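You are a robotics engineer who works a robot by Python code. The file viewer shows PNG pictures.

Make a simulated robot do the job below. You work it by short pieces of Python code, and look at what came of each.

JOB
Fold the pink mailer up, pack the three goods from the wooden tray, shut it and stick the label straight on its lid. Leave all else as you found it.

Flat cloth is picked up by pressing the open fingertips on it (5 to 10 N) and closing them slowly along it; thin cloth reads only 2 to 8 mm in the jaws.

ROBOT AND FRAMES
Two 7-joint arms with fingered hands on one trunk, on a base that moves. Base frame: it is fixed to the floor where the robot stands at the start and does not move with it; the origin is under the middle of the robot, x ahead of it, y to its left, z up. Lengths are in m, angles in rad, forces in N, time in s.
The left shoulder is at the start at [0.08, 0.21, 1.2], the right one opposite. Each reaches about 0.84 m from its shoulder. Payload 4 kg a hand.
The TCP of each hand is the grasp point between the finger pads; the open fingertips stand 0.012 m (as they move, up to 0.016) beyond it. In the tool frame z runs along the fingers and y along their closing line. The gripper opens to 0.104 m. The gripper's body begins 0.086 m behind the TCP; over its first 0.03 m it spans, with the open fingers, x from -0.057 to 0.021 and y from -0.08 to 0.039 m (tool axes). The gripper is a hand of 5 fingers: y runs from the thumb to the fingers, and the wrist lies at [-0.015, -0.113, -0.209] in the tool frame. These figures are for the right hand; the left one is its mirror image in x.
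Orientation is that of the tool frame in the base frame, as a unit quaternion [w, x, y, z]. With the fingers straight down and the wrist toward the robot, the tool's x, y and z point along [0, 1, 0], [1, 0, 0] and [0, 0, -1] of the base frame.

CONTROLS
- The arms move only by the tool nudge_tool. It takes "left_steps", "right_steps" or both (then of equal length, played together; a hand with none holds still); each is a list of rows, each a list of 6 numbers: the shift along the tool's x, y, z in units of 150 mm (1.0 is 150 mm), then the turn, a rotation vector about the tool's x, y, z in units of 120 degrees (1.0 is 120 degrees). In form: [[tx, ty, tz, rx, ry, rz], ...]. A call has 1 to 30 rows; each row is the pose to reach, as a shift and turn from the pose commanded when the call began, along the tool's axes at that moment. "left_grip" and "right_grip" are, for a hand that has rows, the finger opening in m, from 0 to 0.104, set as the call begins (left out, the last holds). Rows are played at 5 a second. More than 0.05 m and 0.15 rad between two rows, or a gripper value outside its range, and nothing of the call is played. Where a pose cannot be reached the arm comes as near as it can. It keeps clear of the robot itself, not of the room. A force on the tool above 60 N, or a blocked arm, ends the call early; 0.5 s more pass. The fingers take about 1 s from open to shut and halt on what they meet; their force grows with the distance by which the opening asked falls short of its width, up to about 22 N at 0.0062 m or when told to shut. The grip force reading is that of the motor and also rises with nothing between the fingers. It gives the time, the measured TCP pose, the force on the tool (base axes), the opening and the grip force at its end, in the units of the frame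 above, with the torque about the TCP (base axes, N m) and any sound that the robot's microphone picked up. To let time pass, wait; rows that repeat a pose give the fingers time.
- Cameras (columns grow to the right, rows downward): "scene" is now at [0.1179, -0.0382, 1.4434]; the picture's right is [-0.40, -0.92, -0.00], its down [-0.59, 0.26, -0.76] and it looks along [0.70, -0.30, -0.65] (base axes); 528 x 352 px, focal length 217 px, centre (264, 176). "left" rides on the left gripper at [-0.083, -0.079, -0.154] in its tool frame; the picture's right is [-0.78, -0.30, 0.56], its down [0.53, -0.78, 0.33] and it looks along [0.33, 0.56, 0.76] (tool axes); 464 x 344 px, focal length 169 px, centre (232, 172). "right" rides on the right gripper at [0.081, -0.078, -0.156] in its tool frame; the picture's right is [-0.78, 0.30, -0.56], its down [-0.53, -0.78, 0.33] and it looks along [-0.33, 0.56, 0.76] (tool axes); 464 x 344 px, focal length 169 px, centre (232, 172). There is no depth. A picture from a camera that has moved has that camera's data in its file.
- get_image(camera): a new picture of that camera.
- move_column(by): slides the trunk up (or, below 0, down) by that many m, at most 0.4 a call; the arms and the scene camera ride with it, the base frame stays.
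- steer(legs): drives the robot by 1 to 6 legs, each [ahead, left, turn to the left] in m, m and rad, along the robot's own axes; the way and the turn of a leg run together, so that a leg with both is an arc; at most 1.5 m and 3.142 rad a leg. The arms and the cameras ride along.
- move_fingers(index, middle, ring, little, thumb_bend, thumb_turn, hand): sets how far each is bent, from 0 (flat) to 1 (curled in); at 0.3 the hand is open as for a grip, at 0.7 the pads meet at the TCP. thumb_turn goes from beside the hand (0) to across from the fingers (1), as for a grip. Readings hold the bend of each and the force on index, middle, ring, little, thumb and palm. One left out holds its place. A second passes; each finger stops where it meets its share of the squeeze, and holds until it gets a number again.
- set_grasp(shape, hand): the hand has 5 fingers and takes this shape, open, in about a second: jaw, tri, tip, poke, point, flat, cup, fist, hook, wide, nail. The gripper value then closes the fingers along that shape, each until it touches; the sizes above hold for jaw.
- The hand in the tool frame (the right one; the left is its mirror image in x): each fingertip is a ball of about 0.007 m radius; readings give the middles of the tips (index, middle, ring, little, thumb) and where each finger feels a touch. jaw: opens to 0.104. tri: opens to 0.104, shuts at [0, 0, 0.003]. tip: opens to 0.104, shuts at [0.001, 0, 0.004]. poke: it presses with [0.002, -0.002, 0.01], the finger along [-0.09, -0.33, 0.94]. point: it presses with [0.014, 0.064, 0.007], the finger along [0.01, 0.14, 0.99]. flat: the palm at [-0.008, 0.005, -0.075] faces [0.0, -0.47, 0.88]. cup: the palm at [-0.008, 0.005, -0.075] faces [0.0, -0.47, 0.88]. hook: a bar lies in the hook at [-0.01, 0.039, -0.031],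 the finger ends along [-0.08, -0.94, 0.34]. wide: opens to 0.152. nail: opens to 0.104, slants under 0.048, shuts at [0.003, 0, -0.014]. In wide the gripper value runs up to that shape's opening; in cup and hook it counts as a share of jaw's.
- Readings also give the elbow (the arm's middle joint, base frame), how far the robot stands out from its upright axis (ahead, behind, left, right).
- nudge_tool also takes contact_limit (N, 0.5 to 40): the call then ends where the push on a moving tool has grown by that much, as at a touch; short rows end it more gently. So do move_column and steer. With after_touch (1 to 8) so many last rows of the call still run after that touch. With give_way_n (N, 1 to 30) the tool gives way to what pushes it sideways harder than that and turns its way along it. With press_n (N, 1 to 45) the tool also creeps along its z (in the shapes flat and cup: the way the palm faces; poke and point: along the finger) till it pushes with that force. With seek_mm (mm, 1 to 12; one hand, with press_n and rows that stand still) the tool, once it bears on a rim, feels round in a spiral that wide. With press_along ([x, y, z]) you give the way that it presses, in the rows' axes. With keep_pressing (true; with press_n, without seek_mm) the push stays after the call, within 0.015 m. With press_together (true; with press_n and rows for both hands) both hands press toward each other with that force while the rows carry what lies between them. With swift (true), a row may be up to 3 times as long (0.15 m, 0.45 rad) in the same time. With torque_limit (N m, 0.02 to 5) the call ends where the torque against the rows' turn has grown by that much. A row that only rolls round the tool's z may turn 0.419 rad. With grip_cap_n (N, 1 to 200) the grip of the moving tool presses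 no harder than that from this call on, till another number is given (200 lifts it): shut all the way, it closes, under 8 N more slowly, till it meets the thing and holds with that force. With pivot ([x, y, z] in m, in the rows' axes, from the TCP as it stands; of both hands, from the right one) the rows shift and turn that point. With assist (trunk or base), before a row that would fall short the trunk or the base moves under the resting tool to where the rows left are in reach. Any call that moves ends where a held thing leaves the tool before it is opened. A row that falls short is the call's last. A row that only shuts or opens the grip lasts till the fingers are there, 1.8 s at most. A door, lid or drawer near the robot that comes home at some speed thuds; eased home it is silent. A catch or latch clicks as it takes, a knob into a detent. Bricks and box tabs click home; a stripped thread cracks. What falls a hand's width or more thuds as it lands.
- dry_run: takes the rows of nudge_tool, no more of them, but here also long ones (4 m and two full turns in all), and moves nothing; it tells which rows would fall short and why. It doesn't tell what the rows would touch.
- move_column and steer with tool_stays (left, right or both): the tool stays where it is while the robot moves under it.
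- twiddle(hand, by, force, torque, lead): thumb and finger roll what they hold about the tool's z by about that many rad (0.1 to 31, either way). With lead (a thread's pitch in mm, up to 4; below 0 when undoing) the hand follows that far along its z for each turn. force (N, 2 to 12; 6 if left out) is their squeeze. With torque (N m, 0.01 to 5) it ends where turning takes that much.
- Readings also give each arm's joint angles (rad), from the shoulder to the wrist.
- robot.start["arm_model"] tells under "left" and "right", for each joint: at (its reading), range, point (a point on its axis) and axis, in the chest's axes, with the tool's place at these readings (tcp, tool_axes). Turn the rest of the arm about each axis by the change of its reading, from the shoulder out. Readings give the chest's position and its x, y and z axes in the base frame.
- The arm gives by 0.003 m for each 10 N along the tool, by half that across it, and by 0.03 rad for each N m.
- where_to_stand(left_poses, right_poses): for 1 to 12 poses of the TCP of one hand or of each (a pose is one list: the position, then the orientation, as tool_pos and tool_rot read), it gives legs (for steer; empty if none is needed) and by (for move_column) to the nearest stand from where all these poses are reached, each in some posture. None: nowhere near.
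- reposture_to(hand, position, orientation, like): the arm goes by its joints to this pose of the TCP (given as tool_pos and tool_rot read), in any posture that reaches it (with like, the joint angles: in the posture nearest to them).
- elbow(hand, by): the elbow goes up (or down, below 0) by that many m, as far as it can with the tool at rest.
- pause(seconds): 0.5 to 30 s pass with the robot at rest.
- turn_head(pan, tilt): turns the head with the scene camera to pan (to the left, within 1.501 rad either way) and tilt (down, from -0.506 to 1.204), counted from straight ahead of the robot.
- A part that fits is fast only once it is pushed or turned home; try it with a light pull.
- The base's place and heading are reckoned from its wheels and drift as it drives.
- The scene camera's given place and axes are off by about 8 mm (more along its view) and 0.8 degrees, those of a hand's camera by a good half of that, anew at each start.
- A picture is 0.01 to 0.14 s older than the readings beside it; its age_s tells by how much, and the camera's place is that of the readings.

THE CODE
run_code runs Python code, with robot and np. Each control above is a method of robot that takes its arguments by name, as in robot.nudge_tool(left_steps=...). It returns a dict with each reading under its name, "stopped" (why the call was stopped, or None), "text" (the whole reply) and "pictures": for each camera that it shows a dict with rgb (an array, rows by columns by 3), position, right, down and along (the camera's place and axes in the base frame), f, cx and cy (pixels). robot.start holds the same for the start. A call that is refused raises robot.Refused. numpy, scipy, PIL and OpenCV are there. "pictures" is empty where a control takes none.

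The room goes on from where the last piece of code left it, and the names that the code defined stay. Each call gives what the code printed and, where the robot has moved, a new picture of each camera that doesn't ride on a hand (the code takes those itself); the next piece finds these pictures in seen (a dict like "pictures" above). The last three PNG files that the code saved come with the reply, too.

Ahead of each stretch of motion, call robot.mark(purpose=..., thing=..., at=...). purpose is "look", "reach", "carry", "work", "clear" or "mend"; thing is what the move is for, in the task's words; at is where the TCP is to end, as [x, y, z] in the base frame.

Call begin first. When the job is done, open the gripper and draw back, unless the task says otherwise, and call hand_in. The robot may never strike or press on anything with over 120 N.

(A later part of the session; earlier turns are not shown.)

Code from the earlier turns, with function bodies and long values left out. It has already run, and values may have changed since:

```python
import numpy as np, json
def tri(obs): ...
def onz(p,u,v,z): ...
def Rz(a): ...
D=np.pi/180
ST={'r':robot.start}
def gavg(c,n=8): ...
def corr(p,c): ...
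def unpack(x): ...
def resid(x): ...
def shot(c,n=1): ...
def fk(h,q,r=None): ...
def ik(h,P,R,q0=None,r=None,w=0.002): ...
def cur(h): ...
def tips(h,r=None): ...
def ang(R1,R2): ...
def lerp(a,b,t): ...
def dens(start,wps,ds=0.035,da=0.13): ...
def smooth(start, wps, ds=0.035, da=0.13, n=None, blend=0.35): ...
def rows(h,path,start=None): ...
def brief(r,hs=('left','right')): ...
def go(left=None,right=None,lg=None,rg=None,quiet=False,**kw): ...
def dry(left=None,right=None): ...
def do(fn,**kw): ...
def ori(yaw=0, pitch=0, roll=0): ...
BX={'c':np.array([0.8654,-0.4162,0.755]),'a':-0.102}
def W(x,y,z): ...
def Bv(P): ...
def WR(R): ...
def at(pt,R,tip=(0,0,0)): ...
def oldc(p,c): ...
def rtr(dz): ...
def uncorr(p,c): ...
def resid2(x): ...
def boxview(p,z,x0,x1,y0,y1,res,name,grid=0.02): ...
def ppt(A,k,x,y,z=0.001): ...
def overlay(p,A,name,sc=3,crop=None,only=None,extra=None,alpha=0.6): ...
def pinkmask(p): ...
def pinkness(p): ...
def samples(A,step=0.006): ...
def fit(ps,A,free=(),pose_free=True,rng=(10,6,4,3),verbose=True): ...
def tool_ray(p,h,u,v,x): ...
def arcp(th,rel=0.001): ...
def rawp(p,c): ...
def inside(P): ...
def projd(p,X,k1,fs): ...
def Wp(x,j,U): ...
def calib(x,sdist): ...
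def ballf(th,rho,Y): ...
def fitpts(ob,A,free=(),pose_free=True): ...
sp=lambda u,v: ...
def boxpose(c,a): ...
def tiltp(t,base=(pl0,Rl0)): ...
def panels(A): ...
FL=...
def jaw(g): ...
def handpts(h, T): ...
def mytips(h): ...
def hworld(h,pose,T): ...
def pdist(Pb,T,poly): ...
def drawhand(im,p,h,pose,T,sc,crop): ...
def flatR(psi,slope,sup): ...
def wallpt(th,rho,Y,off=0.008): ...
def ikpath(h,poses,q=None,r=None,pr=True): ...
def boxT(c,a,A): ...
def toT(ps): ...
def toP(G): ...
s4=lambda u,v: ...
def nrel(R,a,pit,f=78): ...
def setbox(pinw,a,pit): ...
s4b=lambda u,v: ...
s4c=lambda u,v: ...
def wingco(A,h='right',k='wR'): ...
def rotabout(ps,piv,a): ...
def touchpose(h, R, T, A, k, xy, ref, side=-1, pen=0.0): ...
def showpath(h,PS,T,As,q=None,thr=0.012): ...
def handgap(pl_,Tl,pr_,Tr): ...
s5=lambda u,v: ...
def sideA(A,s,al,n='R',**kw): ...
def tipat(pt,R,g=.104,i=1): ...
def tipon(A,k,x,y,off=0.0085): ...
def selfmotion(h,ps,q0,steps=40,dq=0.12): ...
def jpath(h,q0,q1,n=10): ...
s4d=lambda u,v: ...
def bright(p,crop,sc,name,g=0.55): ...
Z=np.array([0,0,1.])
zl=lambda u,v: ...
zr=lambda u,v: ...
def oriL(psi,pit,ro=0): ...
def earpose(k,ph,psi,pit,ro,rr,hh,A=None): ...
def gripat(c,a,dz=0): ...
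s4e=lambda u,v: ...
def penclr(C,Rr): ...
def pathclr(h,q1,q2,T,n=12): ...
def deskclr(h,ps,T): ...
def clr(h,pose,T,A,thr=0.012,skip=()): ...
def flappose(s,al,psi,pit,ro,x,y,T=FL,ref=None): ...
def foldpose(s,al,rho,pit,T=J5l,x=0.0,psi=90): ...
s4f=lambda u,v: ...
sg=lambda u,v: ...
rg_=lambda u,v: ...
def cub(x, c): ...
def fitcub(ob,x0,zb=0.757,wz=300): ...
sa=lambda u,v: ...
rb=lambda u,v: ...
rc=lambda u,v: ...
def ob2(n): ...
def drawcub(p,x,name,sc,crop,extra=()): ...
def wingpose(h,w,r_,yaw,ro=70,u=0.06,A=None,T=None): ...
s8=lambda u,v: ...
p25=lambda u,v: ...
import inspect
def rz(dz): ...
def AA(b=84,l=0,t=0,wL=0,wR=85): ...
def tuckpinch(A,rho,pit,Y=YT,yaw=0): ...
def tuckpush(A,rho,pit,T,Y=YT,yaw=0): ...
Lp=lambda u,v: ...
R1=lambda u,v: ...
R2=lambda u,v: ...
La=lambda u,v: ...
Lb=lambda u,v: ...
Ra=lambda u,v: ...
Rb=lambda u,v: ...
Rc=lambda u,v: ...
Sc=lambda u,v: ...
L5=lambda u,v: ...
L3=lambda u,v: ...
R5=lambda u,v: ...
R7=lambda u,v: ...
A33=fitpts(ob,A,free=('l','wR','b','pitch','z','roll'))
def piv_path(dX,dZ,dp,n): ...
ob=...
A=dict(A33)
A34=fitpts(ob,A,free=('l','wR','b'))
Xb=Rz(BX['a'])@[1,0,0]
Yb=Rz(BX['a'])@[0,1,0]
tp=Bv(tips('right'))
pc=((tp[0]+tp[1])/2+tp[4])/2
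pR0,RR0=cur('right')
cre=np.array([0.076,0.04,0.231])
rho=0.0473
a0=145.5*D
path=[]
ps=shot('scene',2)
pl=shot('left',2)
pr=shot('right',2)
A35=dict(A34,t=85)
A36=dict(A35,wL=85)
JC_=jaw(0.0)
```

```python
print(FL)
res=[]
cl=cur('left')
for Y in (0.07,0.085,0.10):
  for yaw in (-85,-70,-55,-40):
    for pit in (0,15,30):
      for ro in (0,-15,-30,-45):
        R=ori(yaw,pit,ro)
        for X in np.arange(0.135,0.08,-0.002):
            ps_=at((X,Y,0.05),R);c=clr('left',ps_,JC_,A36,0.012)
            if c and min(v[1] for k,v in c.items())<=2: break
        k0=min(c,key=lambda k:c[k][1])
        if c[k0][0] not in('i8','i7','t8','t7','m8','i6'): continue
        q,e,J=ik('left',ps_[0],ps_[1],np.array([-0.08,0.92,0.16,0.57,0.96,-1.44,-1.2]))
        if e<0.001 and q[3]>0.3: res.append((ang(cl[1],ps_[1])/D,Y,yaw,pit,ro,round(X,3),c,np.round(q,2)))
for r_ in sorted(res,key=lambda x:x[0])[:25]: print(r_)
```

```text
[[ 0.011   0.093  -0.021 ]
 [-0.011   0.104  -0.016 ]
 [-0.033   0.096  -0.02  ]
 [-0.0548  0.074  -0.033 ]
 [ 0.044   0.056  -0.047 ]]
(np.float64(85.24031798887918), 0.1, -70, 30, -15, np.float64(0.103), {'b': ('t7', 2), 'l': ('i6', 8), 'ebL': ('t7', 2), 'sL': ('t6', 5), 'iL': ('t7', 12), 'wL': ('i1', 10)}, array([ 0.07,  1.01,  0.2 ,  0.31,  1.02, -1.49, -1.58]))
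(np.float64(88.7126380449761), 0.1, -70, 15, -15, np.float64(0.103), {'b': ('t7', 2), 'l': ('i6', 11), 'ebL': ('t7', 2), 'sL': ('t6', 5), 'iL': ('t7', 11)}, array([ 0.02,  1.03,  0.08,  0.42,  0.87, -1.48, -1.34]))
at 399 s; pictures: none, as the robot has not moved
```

```python
JO_=jaw(0.104)
cl=cur('left');print(np.round(Bv(cl[0]),4),np.degrees(np.arctan2(cl[1][:,1]@Yb,cl[1][:,1]@Xb)))
for yaw in (-18,-22,-26,-30):
    R=ori(yaw,0,-70);Tm=JO_*[-1,1,1]
    # thumb outside the left wall, index just behind the back wall
    Rw=WR(R);rel=(Tm@R.T)
    tcp=np.array([0.0875+0.0095-rel[0,0],0.1255+0.016-rel[4,1],0.058-rel[0,2]]);ps_=(W(*tcp),Rw)
    q,e,J=ik('left',ps_[0],ps_[1]);C,Rr,N=hworld('left',ps_,JO_)
    print(yaw,np.round(tcp,4),np.round(rel[:,1]+tcp[1],3),clr('left',ps_,JO_,A36,0.015),np.round(q,2),round(e,4),round(penclr(np.r_[C,[J[3]+(J[5]-J[3])*s for s in(0,.25,.5,.75)]],np.r_[Rr,[0.05]*4]),3))
TR=mytips('right');print(TR)
def closepose(th,t,rho,pit,yaw=6,b=85,T=None):
    A=dict(A36,b=b,l=th-b,t=t);T=TR if T is None else T
    return at(tipon(A,'t',0.311+rho,0.04,0.006),ori(yaw,pit,0),(T[0]+T[1])/2),A
for pe,ye in ((75,6),(60,6),(50,6),(40,6),(50,20),(60,25)):
    P_=[closepose(th,t,rho,75+(pe-75)*s,6+(ye-6)*s)[0] for th,t,rho,s in ((100,95,0.041,0.1),(115,102,0.039,0.3),(135,106,0.036,0.65),(150,106,0.033,0.9),(165,104,0.031,1))]
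    q=np.array(ST['r']['right_joint angles'])
    for p_ in P_: q,e,J=ik('right',p_[0],p_[1],q)
    print(pe,ye,np.round(Bv(P_[-1][0]),3),np.round(q,2),round(e,4),np.round(J[3],2),np.round(J[5],2));dry(None,P_)
```

```text
[0.0778 0.0786 0.1398] 9.169605196397388
-18 [0.0424 0.1247 0.0534] [0.102 0.107 0.115 0.138 0.142] {'b': ('i8', 3), 'l': ('i7', 10), 'efL': ('t8', 13), 'ebL': ('i6', 6), 'sL': ('t8', 10), 'wL': ('i7', 12), 'desk': ('l8', 13)} [ 0.02  0.59  0.42  0.86  1.07 -1.52 -0.37] 0.0001 0.073
-22 [0.0441 0.1208 0.0534] [0.094 0.099 0.107 0.13  0.142] {'b': ('i8', 3), 'l': ('i6', 9), 'efL': ('t8', 12), 'ebL': ('i6', 8), 'sL': ('t8', 9), 'wL': ('i6', 11), 'desk': ('l8', 13)} [ 0.05  0.65  0.39  0.75  1.05 -1.55 -0.41] 0.0001 0.078
-26 [0.0461 0.1169 0.0534] [0.087 0.091 0.099 0.121 0.142] {'b': ('i8', 3), 'l': ('i6', 10), 'efL': ('t8', 13), 'ebL': ('i5', 9), 'sL': ('t8', 10), 'wL': ('i5', 12), 'desk': ('l8', 13)} [ 0.07  0.73  0.37  0.63  1.03 -1.58 -0.47] 0.0001 0.085
-30 [0.0483 0.1131 0.0534] [0.079 0.084 0.091 0.113 0.142] {'b': ('i8', 3), 'l': ('i7', 11), 'efL': ('t8', 13), 'ebL': ('i4', 11), 'sL': ('t8', 10), 'wL': ('i5', 13), 'desk': ('l8', 13)} [ 0.09  0.81  0.36  0.49  1.   -1.6  -0.53] 0.0001 0.088
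[[ 0.0085  0.0085  0.005 ]
 [-0.0112  0.009   0.0048]
 [-0.0281  0.0077  0.0009]
 [-0.0414  0.0089 -0.013 ]
 [ 0.0016 -0.004   0.001 ]]
75 6 [-0.079  0.041  0.079] [ 0.67  0.48 -2.28  1.4  -1.59 -1.59  2.06] 0.0 [ 0.44 -0.71  0.89] [ 0.47 -0.43  0.77]
DRY every row is in reach
right fingertips at the last pose, as now bent (base frame): [[0.711, -0.406, 0.833], [0.712, -0.425, 0.833], [0.708, -0.442, 0.833], [0.695, -0.456, 0.838], [0.704, -0.412, 0.822]]
60 6 [-0.08   0.04   0.081] [ 0.76  0.53 -2.31  1.66 -1.33 -1.46  1.85] 0.0 [ 0.43 -0.73  0.9 ] [ 0.47 -0.43  0.84]
DRY every row is in reach
right fingertips at the last pose, as now bent (base frame): [[0.711, -0.406, 0.833], [0.712, -0.425, 0.833], [0.708, -0.442, 0.834], [0.697, -0.456, 0.842], [0.701, -0.412, 0.824]]
50 6 [-0.081  0.04   0.083] [ 0.79  0.54 -2.26  1.8  -1.13 -1.39  1.69] 0.0 [ 0.43 -0.73  0.9 ] [ 0.47 -0.43  0.88]
DRY every row is in reach
right fingertips at the last pose, as now bent (base frame): [[0.711, -0.406, 0.833], [0.712, -0.425, 0.833], [0.708, -0.442, 0.835], [0.699, -0.456, 0.844], [0.7, -0.412, 0.826]]
40 6 [-0.082  0.04   0.084] [ 0.79  0.52 -2.15  1.9  -0.9  -1.36  1.49] 0.0 [ 0.43 -0.73  0.9 ] [ 0.48 -0.43  0.92]
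DRY every row is in reach
right fingertips at the last pose, as now bent (base frame): [[0.711, -0.406, 0.833], [0.712, -0.425, 0.833], [0.709, -0.442, 0.835], [0.701, -0.456, 0.847], [0.699, -0.412, 0.828]]
50 20 [-0.081  0.038  0.083] [ 0.9   0.76 -2.39  1.87 -1.12 -1.16  1.84] 0.0 [ 0.45 -0.78  0.95] [ 0.48 -0.49  0.88]
DRY every row is in reach
right fingertips at the last pose, as now bent (base frame): [[0.709, -0.406, 0.833], [0.714, -0.425, 0.833], [0.715, -0.442, 0.835], [0.709, -0.458, 0.844], [0.7, -0.415, 0.826]]
60 25 [-0.08   0.038  0.081] [ 0.88  0.81 -2.47  1.74 -1.39 -1.2   2.12] 0.0 [ 0.46 -0.79  0.96] [ 0.49 -0.51  0.84]
DRY every row is in reach
right fingertips at the last pose, as now bent (base frame): [[0.708, -0.406, 0.833], [0.715, -0.424, 0.833], [0.717, -0.442, 0.834], [0.711, -0.459, 0.842], [0.701, -0.415, 0.824]]
at 399 s; pictures: scene
```

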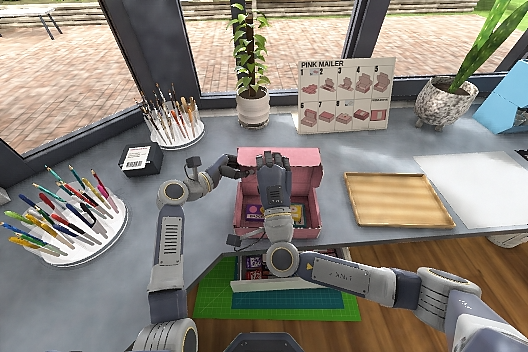

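```python
def LP(x,y,z,yaw,ro=70): return (W(x,y,z),WR(ori(yaw,0,-ro)))
wps=[LP(0.080,0.094,0.14,6),LP(0.083,0.126,0.139,0),LP(0.078,0.146,0.125,-8),LP(0.062,0.130,0.078,-20),LP(0.0475,0.1175,0.0534,-26)]
ns=[2,2,2,3,3];path=[];a=cur('left')
for w,n in zip(wps,ns): path+=[lerp(a,w,(i+1)/n) for i in range(n)];a=w
for i,w in enumerate(path):
    T=jaw(min(0.104,0.01+0.021*(i+1)));print(i,np.round(Bv(w[0]),3),clr('left',w,T,A36,0.012),handgap(w,T,cur('right'),TR))
robot.mark(purpose='reach',thing='left rear corner of the mailer',at=[float(v) for v in path[-1][0]])
r=go(left=path,lg=0.104)
ps=shot('scene',2);pl=shot('left',2);pr=shot('right',2)
A37=fit([ps,pl,pr],A36,free=('l','wL','wR','t'),pose_free=True,rng=(12,8,5,3))
overlay(ps,A37,'s.png',4,(160,80,460,320));overlay(pl,A37,'l.png',2);overlay(pr,A37,'r.png',2)
print(np.round(Bv(tips('left')),4));print(wingco(A37,'right','t'))
```

```text
0 [0.079 0.086 0.14 ] {'l': ('l8', 6), 'wL': ('t4', -6)} ('t6', 't6', 73)
1 [0.08  0.094 0.14 ] {'wL': ('t5', -7)} ('t7', 't6', 77)
2 [0.081 0.11  0.14 ] {'wL': ('t7', -8)} ('t8', 't6', 87)
3 [0.083 0.126 0.139] {'wL': ('t8', -1)} ('t8', 't6', 97)
4 [0.081 0.136 0.132] {} ('t8', 't5', 111)
5 [0.078 0.146 0.125] {} ('t8', 't5', 125)
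6 [0.073 0.141 0.109] {} ('t8', 't5', 133)
7 [0.067 0.135 0.094] {} ('t8', 't5', 142)
8 [0.062 0.13  0.078] {} ('t8', 't4', 152)
9 [0.057 0.126 0.07 ] {} ('t8', 't4', 156)
10 [0.052 0.122 0.062] {'b': ('i8', 9), 'l': ('i8', 10)} ('t8', 't4', 160)
11 [0.048 0.118 0.053] {'b': ('i8', 4), 'l': ('i6', 11), 'ebL': ('i5', 11), 'sL': ('t8', 10)} ('t8', 't4', 165)
t 402.0 stopped: None
  left pos [0.8391, -0.3494, 0.8041] F [0.7, 0.1, 0.1] T [-0.01, -0.01, 0.01] gap 0.1032 ff [0.1, 0.0, 0.1, 0.1, 0.0, 0.0] q [0.065, 0.73, 0.393, 0.632, 1.014, -1.587, -0.469]
  right pos [0.8106, -0.4245, 0.9777] F [-2.7, 1.2, 6.4] T [-0.09, -0.22, 0.02] gap 0.0 ff [12.1, 11.5, 2.1, 0.0, 18.7, 0.0] q [0.585, 0.688, -1.827, 1.703, -1.361, -1.204, 1.744]
  > right_touch: [[0.0075, 0.0064, 0.0059], [-0.0122, 0.0052, 0.0068], [-0.0271, 0.0029, 0.0027], -, [0.0012, 0.0012, 0.0009]]
  > left joints allow a turn about the tool's z of: [0.349, -1.92]
fit [ 0.7792 -0.4627  0.7515] -4.32 {'l': 9.6, 'wL': 93.9, 'wR': 83.2, 't': 85.6} n [405, 156, 125] med 0.8
[[ 0.0963  0.088   0.0569]
 [ 0.1039  0.0909  0.0406]
 [ 0.1091  0.0993  0.0264]
 [ 0.1175  0.1207  0.0187]
 [-0.0024  0.1421  0.0525]]
[[ 0.3587  0.049   0.0007]
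 [ 0.3569  0.029   0.0002]
 [ 0.3595  0.012  -0.    ]
 [ 0.3717 -0.0011 -0.0046]
 [ 0.3649  0.0413  0.0124]]
at 402 s; pictures: scene, s.png, l.png, r.png
```

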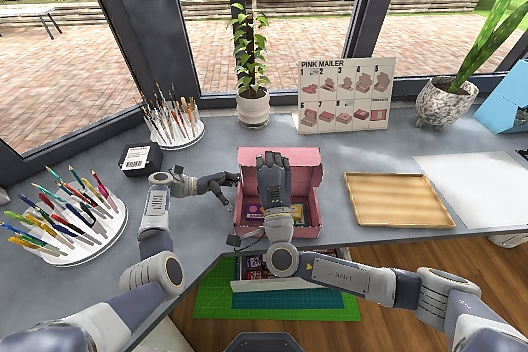

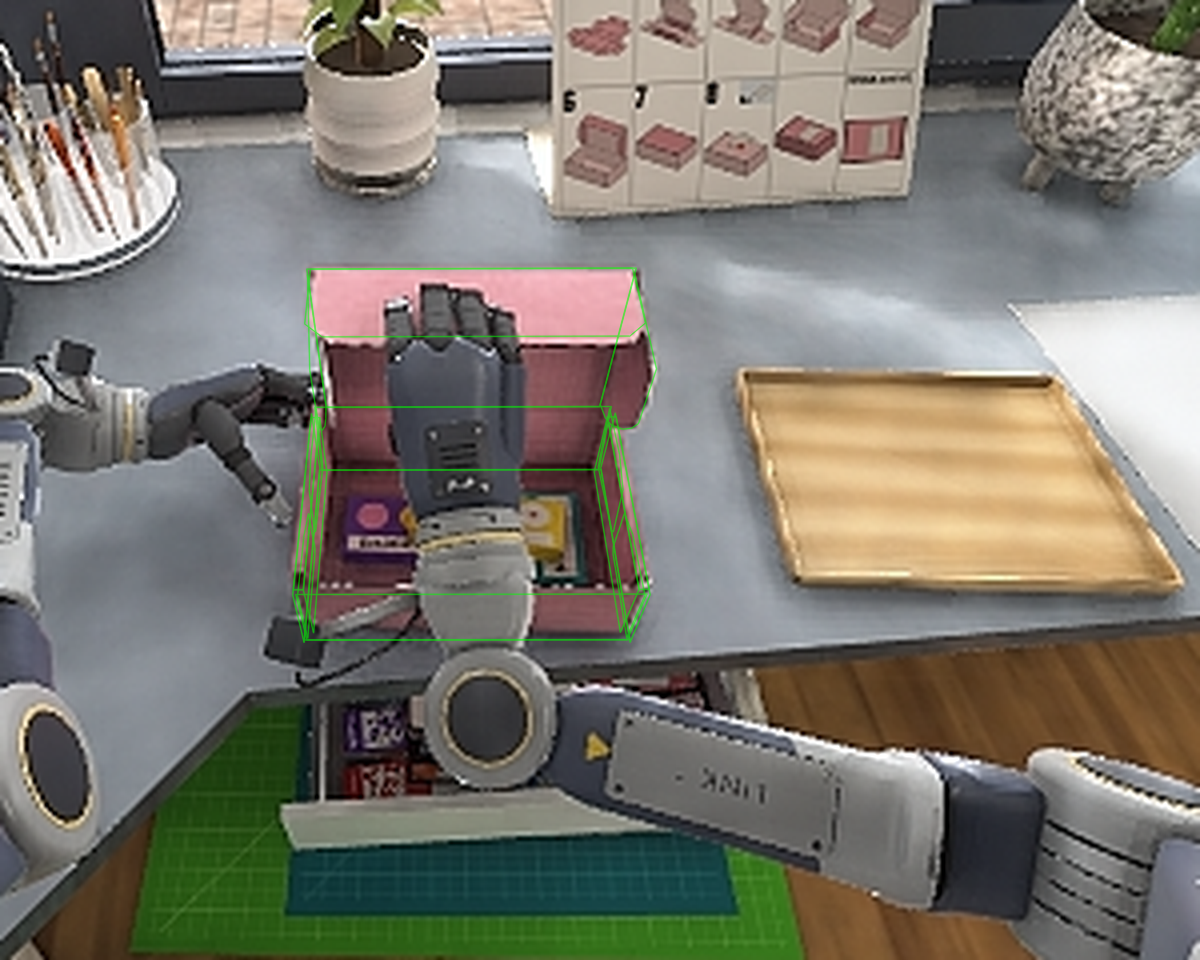

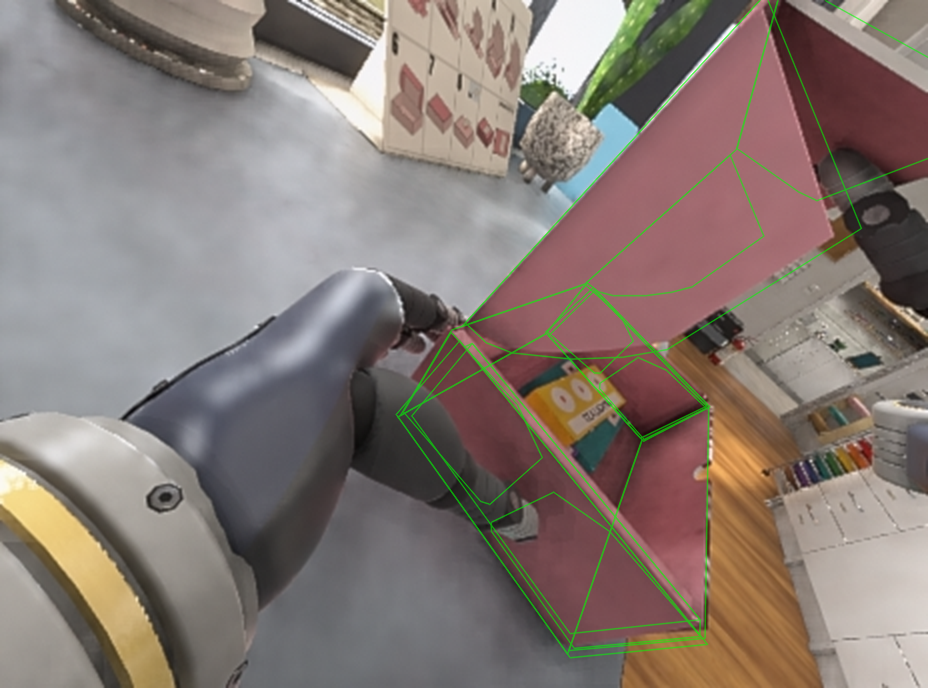

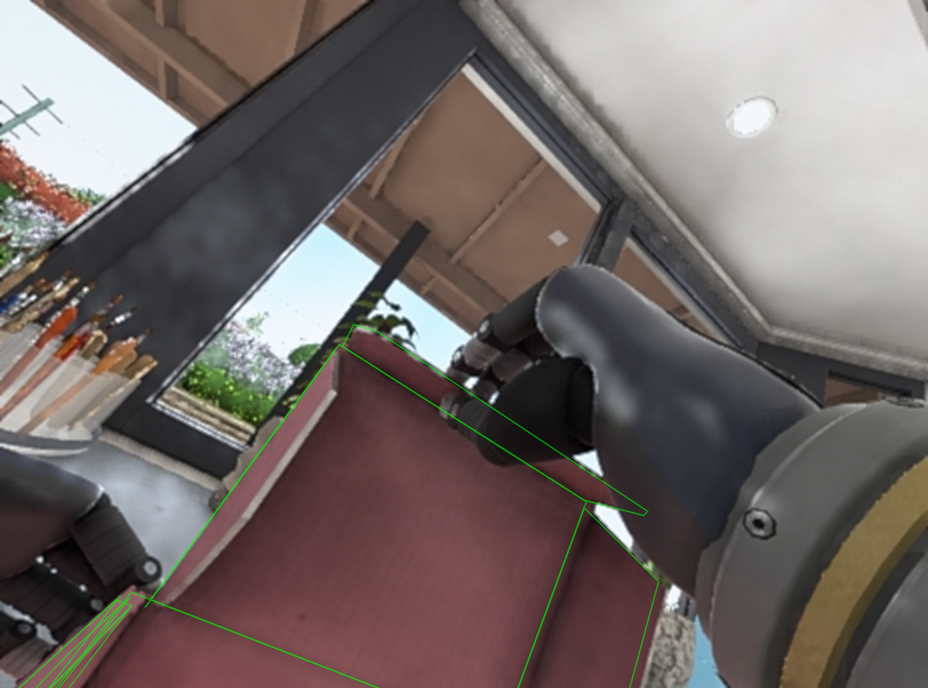

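```python
bright(pl,(220,0,464,340),3.3,'l.png',1.0)
bright(pr,(50,150,200,344),5.5,'r.png',1.0)
bright(ps,(225,140,330,245),10,'s.png',1.0)
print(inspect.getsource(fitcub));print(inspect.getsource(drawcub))
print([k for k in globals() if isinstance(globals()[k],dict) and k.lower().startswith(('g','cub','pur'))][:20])
```

```text
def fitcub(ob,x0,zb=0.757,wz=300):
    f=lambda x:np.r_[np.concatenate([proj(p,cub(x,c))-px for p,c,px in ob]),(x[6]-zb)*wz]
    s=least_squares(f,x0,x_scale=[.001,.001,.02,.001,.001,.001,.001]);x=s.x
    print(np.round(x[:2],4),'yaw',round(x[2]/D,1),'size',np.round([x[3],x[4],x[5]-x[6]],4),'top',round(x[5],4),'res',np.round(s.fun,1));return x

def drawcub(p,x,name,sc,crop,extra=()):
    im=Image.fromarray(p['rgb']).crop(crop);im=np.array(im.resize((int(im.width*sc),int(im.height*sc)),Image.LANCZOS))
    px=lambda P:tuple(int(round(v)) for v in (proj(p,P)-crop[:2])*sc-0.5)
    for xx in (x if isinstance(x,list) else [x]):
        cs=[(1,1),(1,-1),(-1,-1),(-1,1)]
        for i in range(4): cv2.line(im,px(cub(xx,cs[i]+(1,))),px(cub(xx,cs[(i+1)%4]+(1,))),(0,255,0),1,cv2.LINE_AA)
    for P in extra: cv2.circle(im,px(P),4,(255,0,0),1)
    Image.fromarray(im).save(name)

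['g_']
at 402 s; pictures: l.png, r.png, s.png
```

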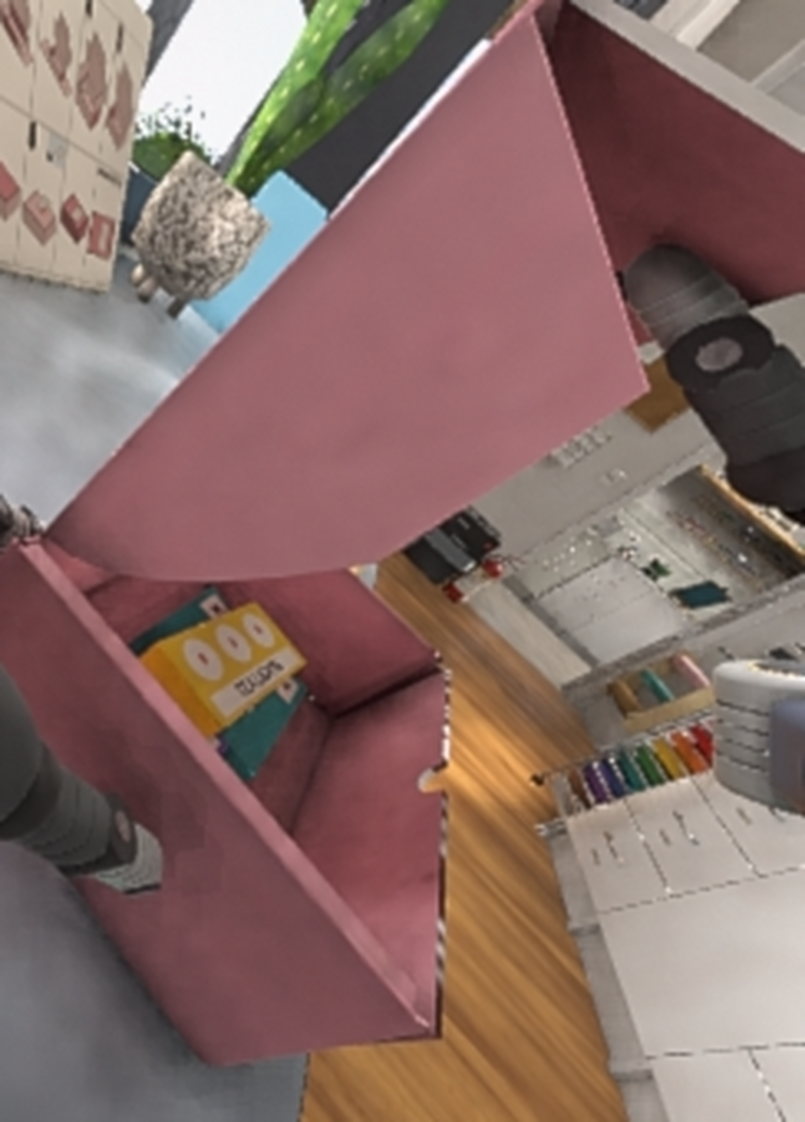

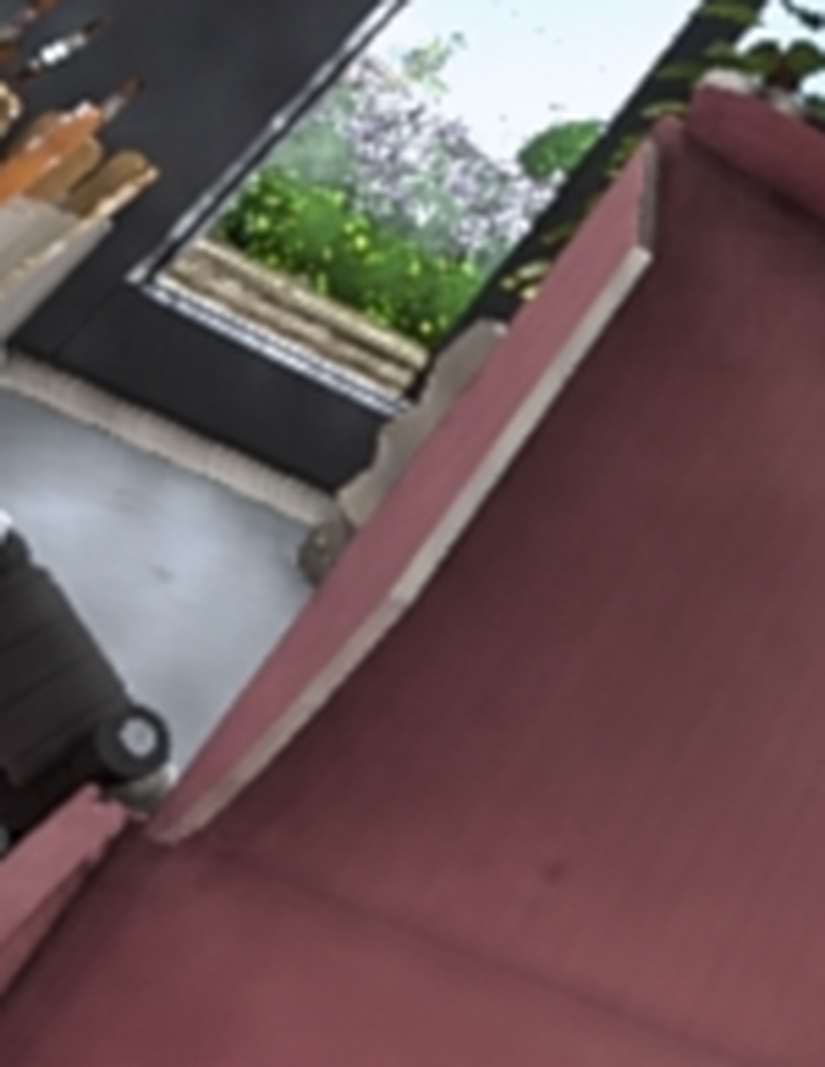

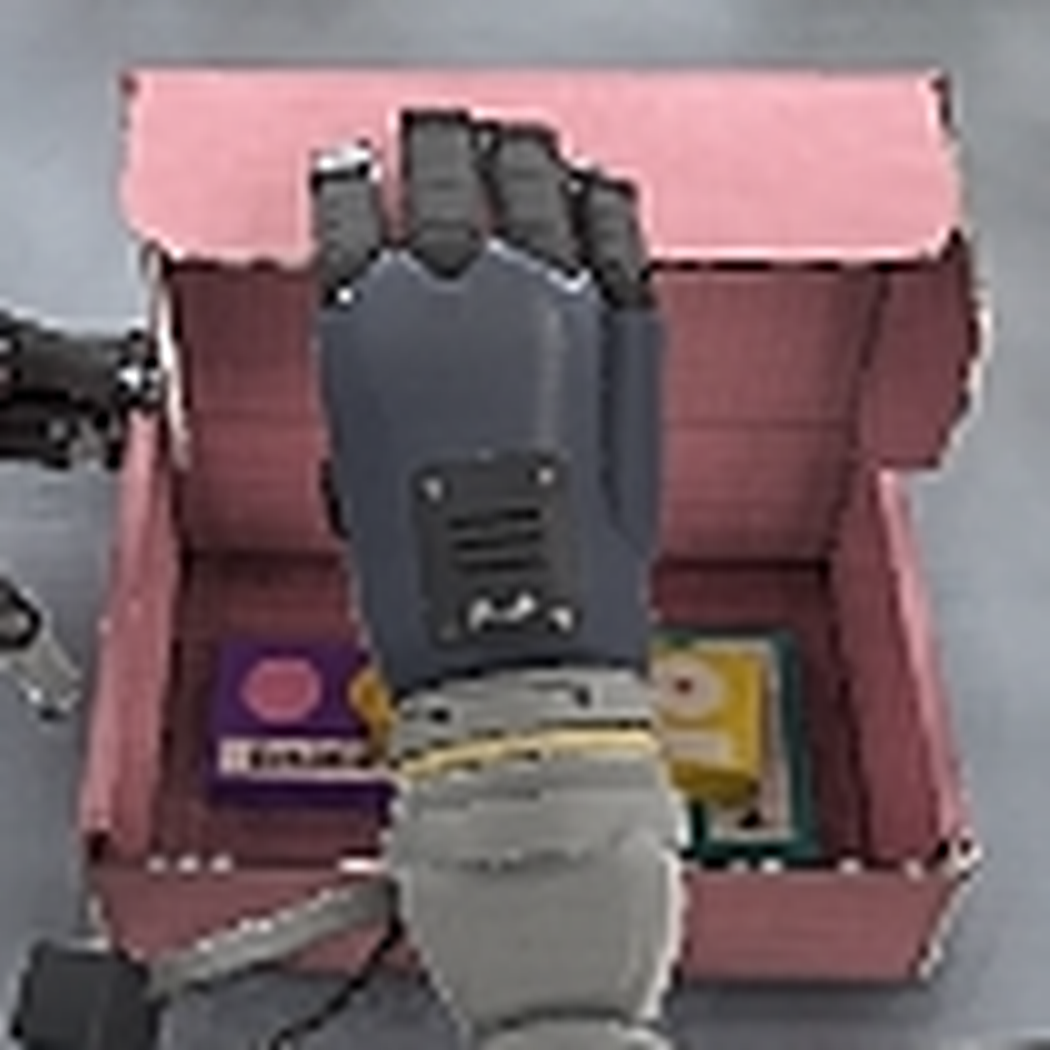

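```python
Lq=lambda u,v:(220+u/3.3,v/3.3);Rq=lambda u,v:(50+u/5.5,150+v/5.5);Sq=lambda u,v:(225+u/10,140+v/10)
ob=[(pl,'wL',(0.284,0.18),Lq(647,390)),(pr,'wL',(0.284,0.18),Rq(646,252)),(pl,'wL',(0.223,0.18),Lq(380,560)),(pr,'wL',(0.223,0.18),Rq(402,600)),
(pl,'wL',(0.306,0.1125),Lq(532,14)),(pr,'wL',(0.306,0.1125),Rq(652,143)),(pl,'sL',(-0.081,0.124),Lq(212,1063)),(pl,'f',(-0.155,0.122),Lq(440,1038)),(pl,'f',(-0.155,-0.122),Lq(447,668)),(pl,'base',(-0.078,-0.116),Lq(330,715)),
(ps,'wL',(0.284,0.18),Sq(158,295)),(ps,'l',(0.311,0.1125),Sq(124,72)),(ps,'l',(0.311,-0.1125),Sq(945,78)),(ps,'base',(0.078,0.116),Sq(188,555)),(ps,'base',(0.078,-0.116),Sq(828,565)),(ps,'base',(-0.079,-0.124),Sq(925,980)),(ps,'l',(0.155,-0.1125),Sq(850,422))]
A=dict(A37);A.update(wL=98,f=88)
A38=fitpts(ob,A,free=('l','wL','b','f'))
Xb=Rz(BX['a'])@[1,0,0];Yb=Rz(BX['a'])@[0,1,0]
for k,(a,b) in {'tipTop':(0,1),'tipLow':(2,3),'root':(4,5)}.items():
    x,res=tri([(ob[a][0],*ob[a][3]),(ob[b][0],*ob[b][3])]);print(k,np.round(Bv(x),4),res,np.round(ppt(A38,ob[a][1],*ob[a][2],0.001),4))
for z in (0.015,0.02):
    print(z,[np.round(Bv(onz(ps,*Sq(u,v),0.7515+z)),4) for u,v in ((218,642),(208,785),(797,632),(815,850))])
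print([np.round(Bv(onz(ps,*Sq(u,v),0.7535)),4) for u,v in ((188,555),(155,850),(828,565),(872,850))])
print(np.round(Bv(tips('left')),4));print(np.round(Bv(tips('right')),4))
```

```text
fitpts [ 0.7827 -0.4674  0.7515] -4.07 {'l': 10.9, 'wL': 100.1, 'b': 82.6, 'f': 85.8} [ 3.4 -2.5  1.   0.5 -4.3  0.5 -0.9  3.3  0.8 -2.5  1.4  1.1  0.2 -0.4
 -0.1  0.4 -1.3  0.2 -1.   2.   1.1  3.1  0.7  0.2  1.  -0.8 -0.4  1.5
  1.2  0.1  1.3  0.5  0.9 -1.6]
tipTop [0.0142 0.1016 0.1999] [0.001 0.001] [0.0146 0.1007 0.2011]
tipLow [0.0165 0.1016 0.1429] [0.0001 0.0001] [0.0183 0.1007 0.1402]
root [0.078  0.1145 0.2264] [0.0008 0.0008] [0.0796 0.1125 0.2271]
0.015 [array([0.0382, 0.101 , 0.015 ]), array([-0.0163,  0.1015,  0.015 ]), array([ 0.041 , -0.0942,  0.015 ]), array([-0.0404, -0.0896,  0.015 ])]
0.02 [array([0.0349, 0.1005, 0.02  ]), array([-0.0191,  0.101 ,  0.02  ]), array([ 0.0376, -0.0931,  0.02  ]), array([-0.0431, -0.0885,  0.02  ])]
[array([0.0837, 0.1147, 0.002 ]), array([-0.0322,  0.1185,  0.002 ]), array([ 0.0778, -0.1116,  0.002 ]), array([-0.0336, -0.1106,  0.002 ])]
[[ 0.0928  0.092   0.0569]
 [ 0.1005  0.0948  0.0406]
 [ 0.1056  0.1032  0.0264]
 [ 0.1141  0.1245  0.0187]
 [-0.0057  0.1465  0.0525]]
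[[0.0315 0.0532 0.2344]
 [0.0332 0.0332 0.2348]
 [0.0306 0.0162 0.2351]
 [0.0185 0.0032 0.2402]
 [0.0248 0.0456 0.2229]]
at 402 s; pictures: none, as the robot has not moved
```

```python
A39=dict(A38,wL=101,t=86,wR=83)
J62=jaw(0.062);TR=mytips('right')
def TH(x,y,z,yaw,T=J62): return at((x,y,z),ori(yaw,0,-70),T[4]*[-1,1,1])
c0=cur('left')
wps=[(c0[0]+Xb*0.028+Yb*0.035+Z*0.025,WR(ori(-12,0,-70))),TH(0.004,0.142,0.135,14),TH(-0.003,0.112,0.16,28),TH(0.002,0.099,0.162,30),TH(0.020,0.086,0.162,30)]
path=dens(c0,wps[:4],ds=0.022,da=0.13)+dens(wps[3],wps[4:],ds=0.012)
q=np.array(ST['r']['left_joint angles'])
for i,w in enumerate(path):
    T=jaw(max(0.062,0.104-0.021*(i+1)));q,e,J=ik('left',w[0],w[1],q)
    print(i,np.round(Bv(w[0]),3),clr('left',w,T,A39,0.012),handgap(w,T,cur('right'),TR),round(e,4))
print(np.round(q,2),np.round(Bv(J[3]),3),np.round(Bv(J[5]),3)); dry(path,None)
```

```text
0 [0.057 0.133 0.061] {'b': ('i8', 5), 'l': ('i8', 8), 'ebL': ('i8', 9), 'wL': ('i8', 10)} ('t8', 't5', 162) 0.0
1 [0.067 0.145 0.069] {'b': ('i8', 7), 'ebL': ('i8', 7)} ('t8', 't5', 162) 0.0
2 [0.076 0.157 0.078] {} ('t8', 't5', 164) 0.0
3 [0.067 0.156 0.092] {} ('t8', 't5', 147) 0.0
4 [0.059 0.155 0.107] {} ('t8', 't5', 132) 0.0
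5 [0.05  0.154 0.121] {} ('t8', 't5', 117) 0.0
6 [0.041 0.154 0.136] {} ('t8', 't5', 103) 0.0
7 [0.036 0.143 0.148] {} ('t8', 't5', 83) 0.0
8 [0.03  0.132 0.161] {} ('t8', 't5', 64) 0.0
9 [0.035 0.12  0.163] {'wL': ('t8', 7)} ('t7', 't5', 52) 0.0
10 [0.044 0.114 0.163] {'l': ('i8', 8), 'wL': ('t8', 1)} ('t7', 't5', 48) 0.0
11 [0.053 0.107 0.163] {'l': ('i8', 3), 'wL': ('i8', 3)} ('t6', 't5', 44) 0.0
[-0.45  0.11  0.36  1.81  0.41 -0.69  0.91] [-0.421  0.246  0.099] [-0.147  0.225  0.22 ]
DRY every row is in reach
left fingertips at the last pose, as now bent (base frame): [[0.893, -0.346, 0.92], [0.895, -0.339, 0.904], [0.892, -0.33, 0.89], [0.879, -0.31, 0.881], [0.789, -0.392, 0.914]]
at 402 s; pictures: scene
```

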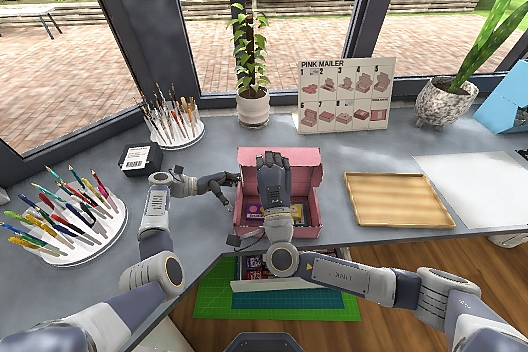

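```python
wps[3]=TH(0.002,0.099,0.162,32);wps[4]=TH(0.020,0.0865,0.162,32)
path=dens(c0,wps[:1],ds=0.026)+dens(wps[0],wps[1:4],ds=0.022,da=0.13)+dens(wps[3],wps[4:],ds=0.012)
robot.mark(purpose='mend',thing='left wing of the mailer lid',at=[float(v) for v in path[-1][0]])
r=go(left=path,lg=0.062)
ps=shot('scene',2);pl=shot('left',2);pr=shot('right',2)
overlay(ps,A39,'s.png',4,(160,80,460,320),only=('l','t','wL'));overlay(pl,A39,'l.png',2,only=('l','t','wL'));overlay(pr,A39,'r.png',4,(0,130,260,344),only=('l','t','wL'))
print(np.round(Bv(tips('left')),4))
```

```text
t 405.2 stopped: None
  left pos [0.8408, -0.3646, 0.9137] F [-0.2, 0.6, 0.3] T [0.0, -0.01, 0.0] gap 0.0622 ff [0.1, 0.0, 0.0, 0.0, 0.0, 0.1] q [-0.482, 0.096, 0.363, 1.833, 0.311, -0.668, 1.011]
  right pos [0.8106, -0.4247, 0.9778] F [-0.8, 1.4, 6.7] T [-0.11, -0.17, 0.0] gap 0.0 ff [12.6, 12.4, 1.8, 0.0, 19.5, 0.0] q [0.583, 0.688, -1.826, 1.7, -1.36, -1.204, 1.745]
  > right_touch: [[0.0078, 0.0072, 0.0065], [-0.0119, 0.0055, 0.0071], [-0.0286, 0.0037, 0.0033], -, [0.0017, 0.0019, 0.0001]]
  > left joints allow a turn about the tool's z of: [0.175, -2.443]
[[0.0858 0.122  0.1664]
 [0.0831 0.1272 0.1508]
 [0.0785 0.1359 0.1365]
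 [0.0705 0.152  0.1262]
 [0.0191 0.0841 0.1613]]
at 405 s; pictures: scene, s.png, l.png, r.png
```

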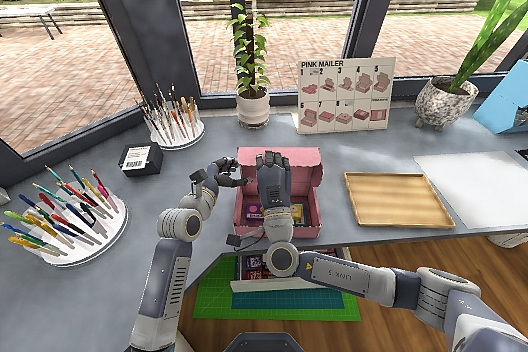

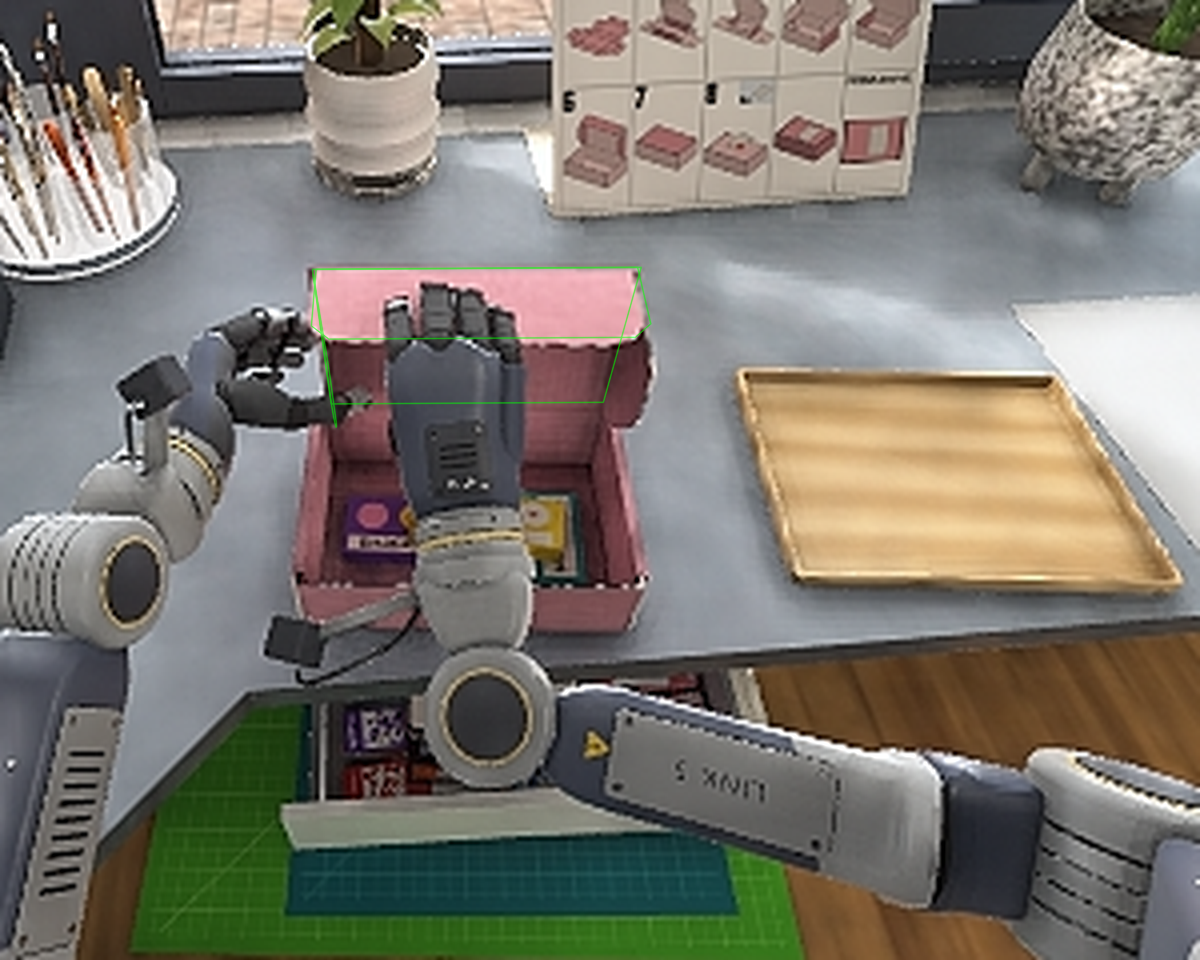

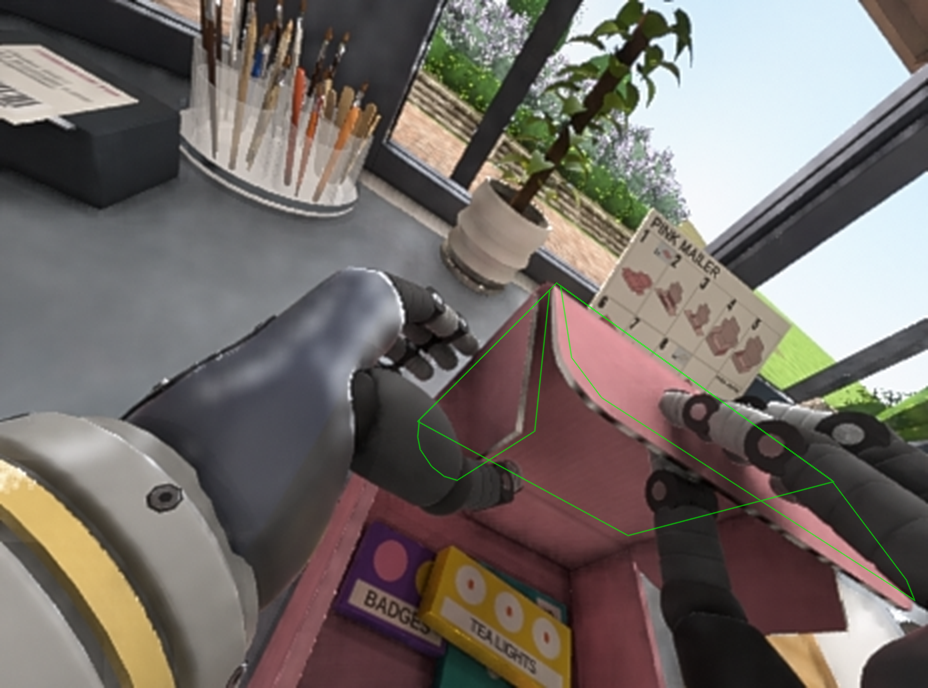

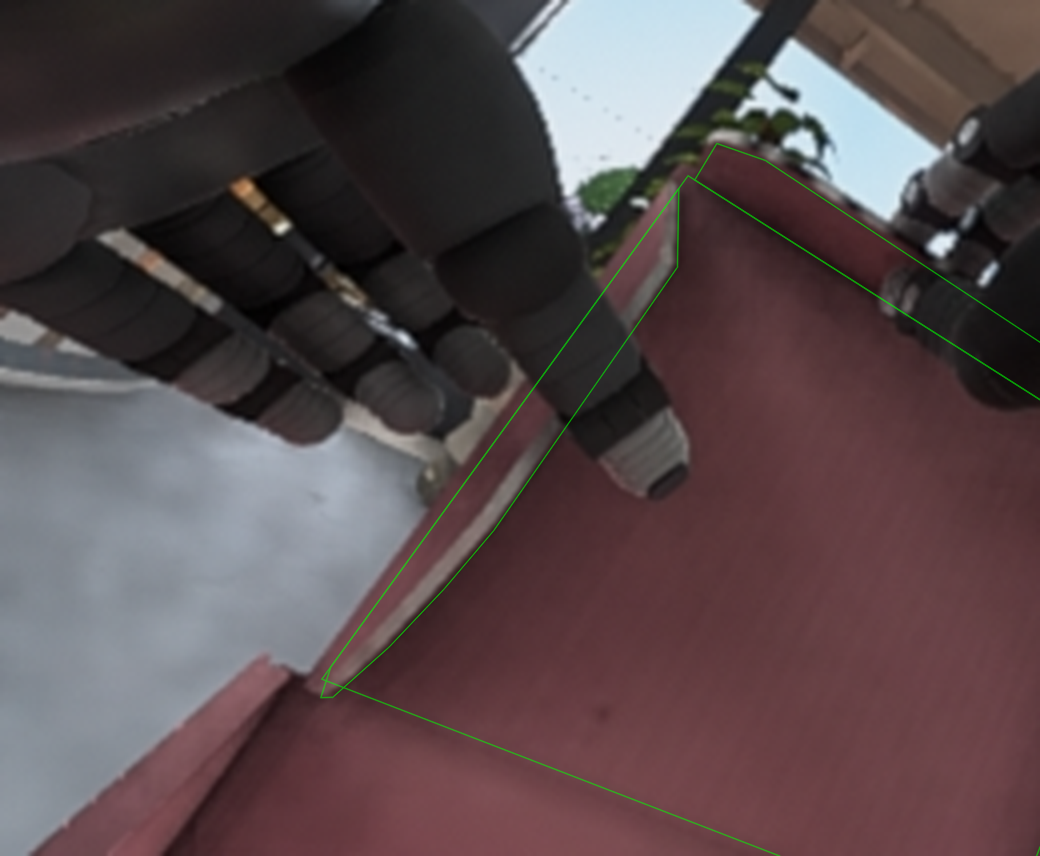

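```python
pl_goods=pl
bright(pl,(140,235,300,344),7,'g.png',1.0)
def EW(w): return np.array([0.082-0.0675*np.sin(w*D),0.1145+0.0675*np.cos(w*D)])
def hookp(w,dx=0.0,dy=0.0):
    e=EW(w)+[0.005+dx,-0.0125+dy];return TH(e[0],e[1],0.162,32)
path=[hookp(w) for w in (90,78,68,62,62,62,62,62,70,80,88)]+[hookp(88,-0.008,0.003),hookp(88,-0.017,0.008)]
robot.mark(purpose='mend',thing='left wing of the mailer lid',at=[float(v) for v in path[-1][0]])
r=go(left=path[:6])
pr1=shot('right',1)
r=go(left=path[7:])
ps=shot('scene',2);pl=shot('left',2);pr=shot('right',2)
overlay(pr1,dict(A39,wL=62),'r1.png',4,(0,130,260,344),only=('l','t','wL'));overlay(pr,A39,'r.png',4,(0,130,260,344),only=('l','t','wL'))
print(np.round(Bv(tips('left')),4))
```

```text
t 406.5 stopped: None
  left pos [0.8545, -0.3139, 0.9147] F [-0.6, -1.3, -0.5] T [0.03, 0.01, 0.02] gap 0.0618 ff [0.1, 0.1, 0.0, 0.0, 0.5, 0.0] q [-0.351, 0.119, 0.426, 1.808, 0.567, -0.742, 0.754]
  right pos [0.8107, -0.4246, 0.9776] F [-1.3, 1.6, 7.2] T [-0.16, -0.19, 0.02] gap 0.0 ff [12.5, 12.7, 1.9, 0.1, 20.3, 0.1] q [0.583, 0.688, -1.826, 1.7, -1.36, -1.204, 1.745]
  > left_mean force: [0.14, -0.25, 0.45]
  > left_touch: [-, -, -, -, [-0.0003, -0.0359, -0.0131]]
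  > right_mean force: [-1.26, 1.7, 7.01]
  > right_touch: [[0.0074, 0.0069, 0.0054], [-0.0116, 0.0066, 0.007], [-0.0291, 0.005, 0.0029], -, [0.0008, 0.0018, -0.0001]]
  > left joints allow a turn about the tool's z of: [3.316, -2.443]
t 408.1 stopped: None
  left pos [0.8231, -0.335, 0.9163] F [-1.0, 0.3, 0.2] T [0.0, 0.01, -0.01] gap 0.062 ff [0.1, 0.0, 0.0, 0.1, 0.1, 0.1] q [-0.422, 0.017, 0.379, 1.902, 0.443, -0.681, 0.918]
  right pos [0.8104, -0.4246, 0.9778] F [-0.4, 1.2, 6.6] T [-0.14, -0.24, -0.03] gap 0.0 ff [12.4, 12.4, 2.0, 0.0, 20.1, 0.1] q [0.583, 0.688, -1.826, 1.7, -1.36, -1.204, 1.745]
  > right_touch: [[0.007, 0.0072, 0.0052], [-0.012, 0.0058, 0.0072], [-0.0288, 0.0046, 0.0033], -, [0.0012, 0.0022, -0.0004]]
  > left joints allow a turn about the tool's z of: [0.175, -2.269]
[[ 0.066   0.1502  0.1691]
 [ 0.0635  0.1553  0.1534]
 [ 0.059   0.1638  0.139 ]
 [ 0.0511  0.1799  0.1285]
 [-0.0007  0.1124  0.1639]]
at 408 s; pictures: scene, g.png, r1.png, r.png
```

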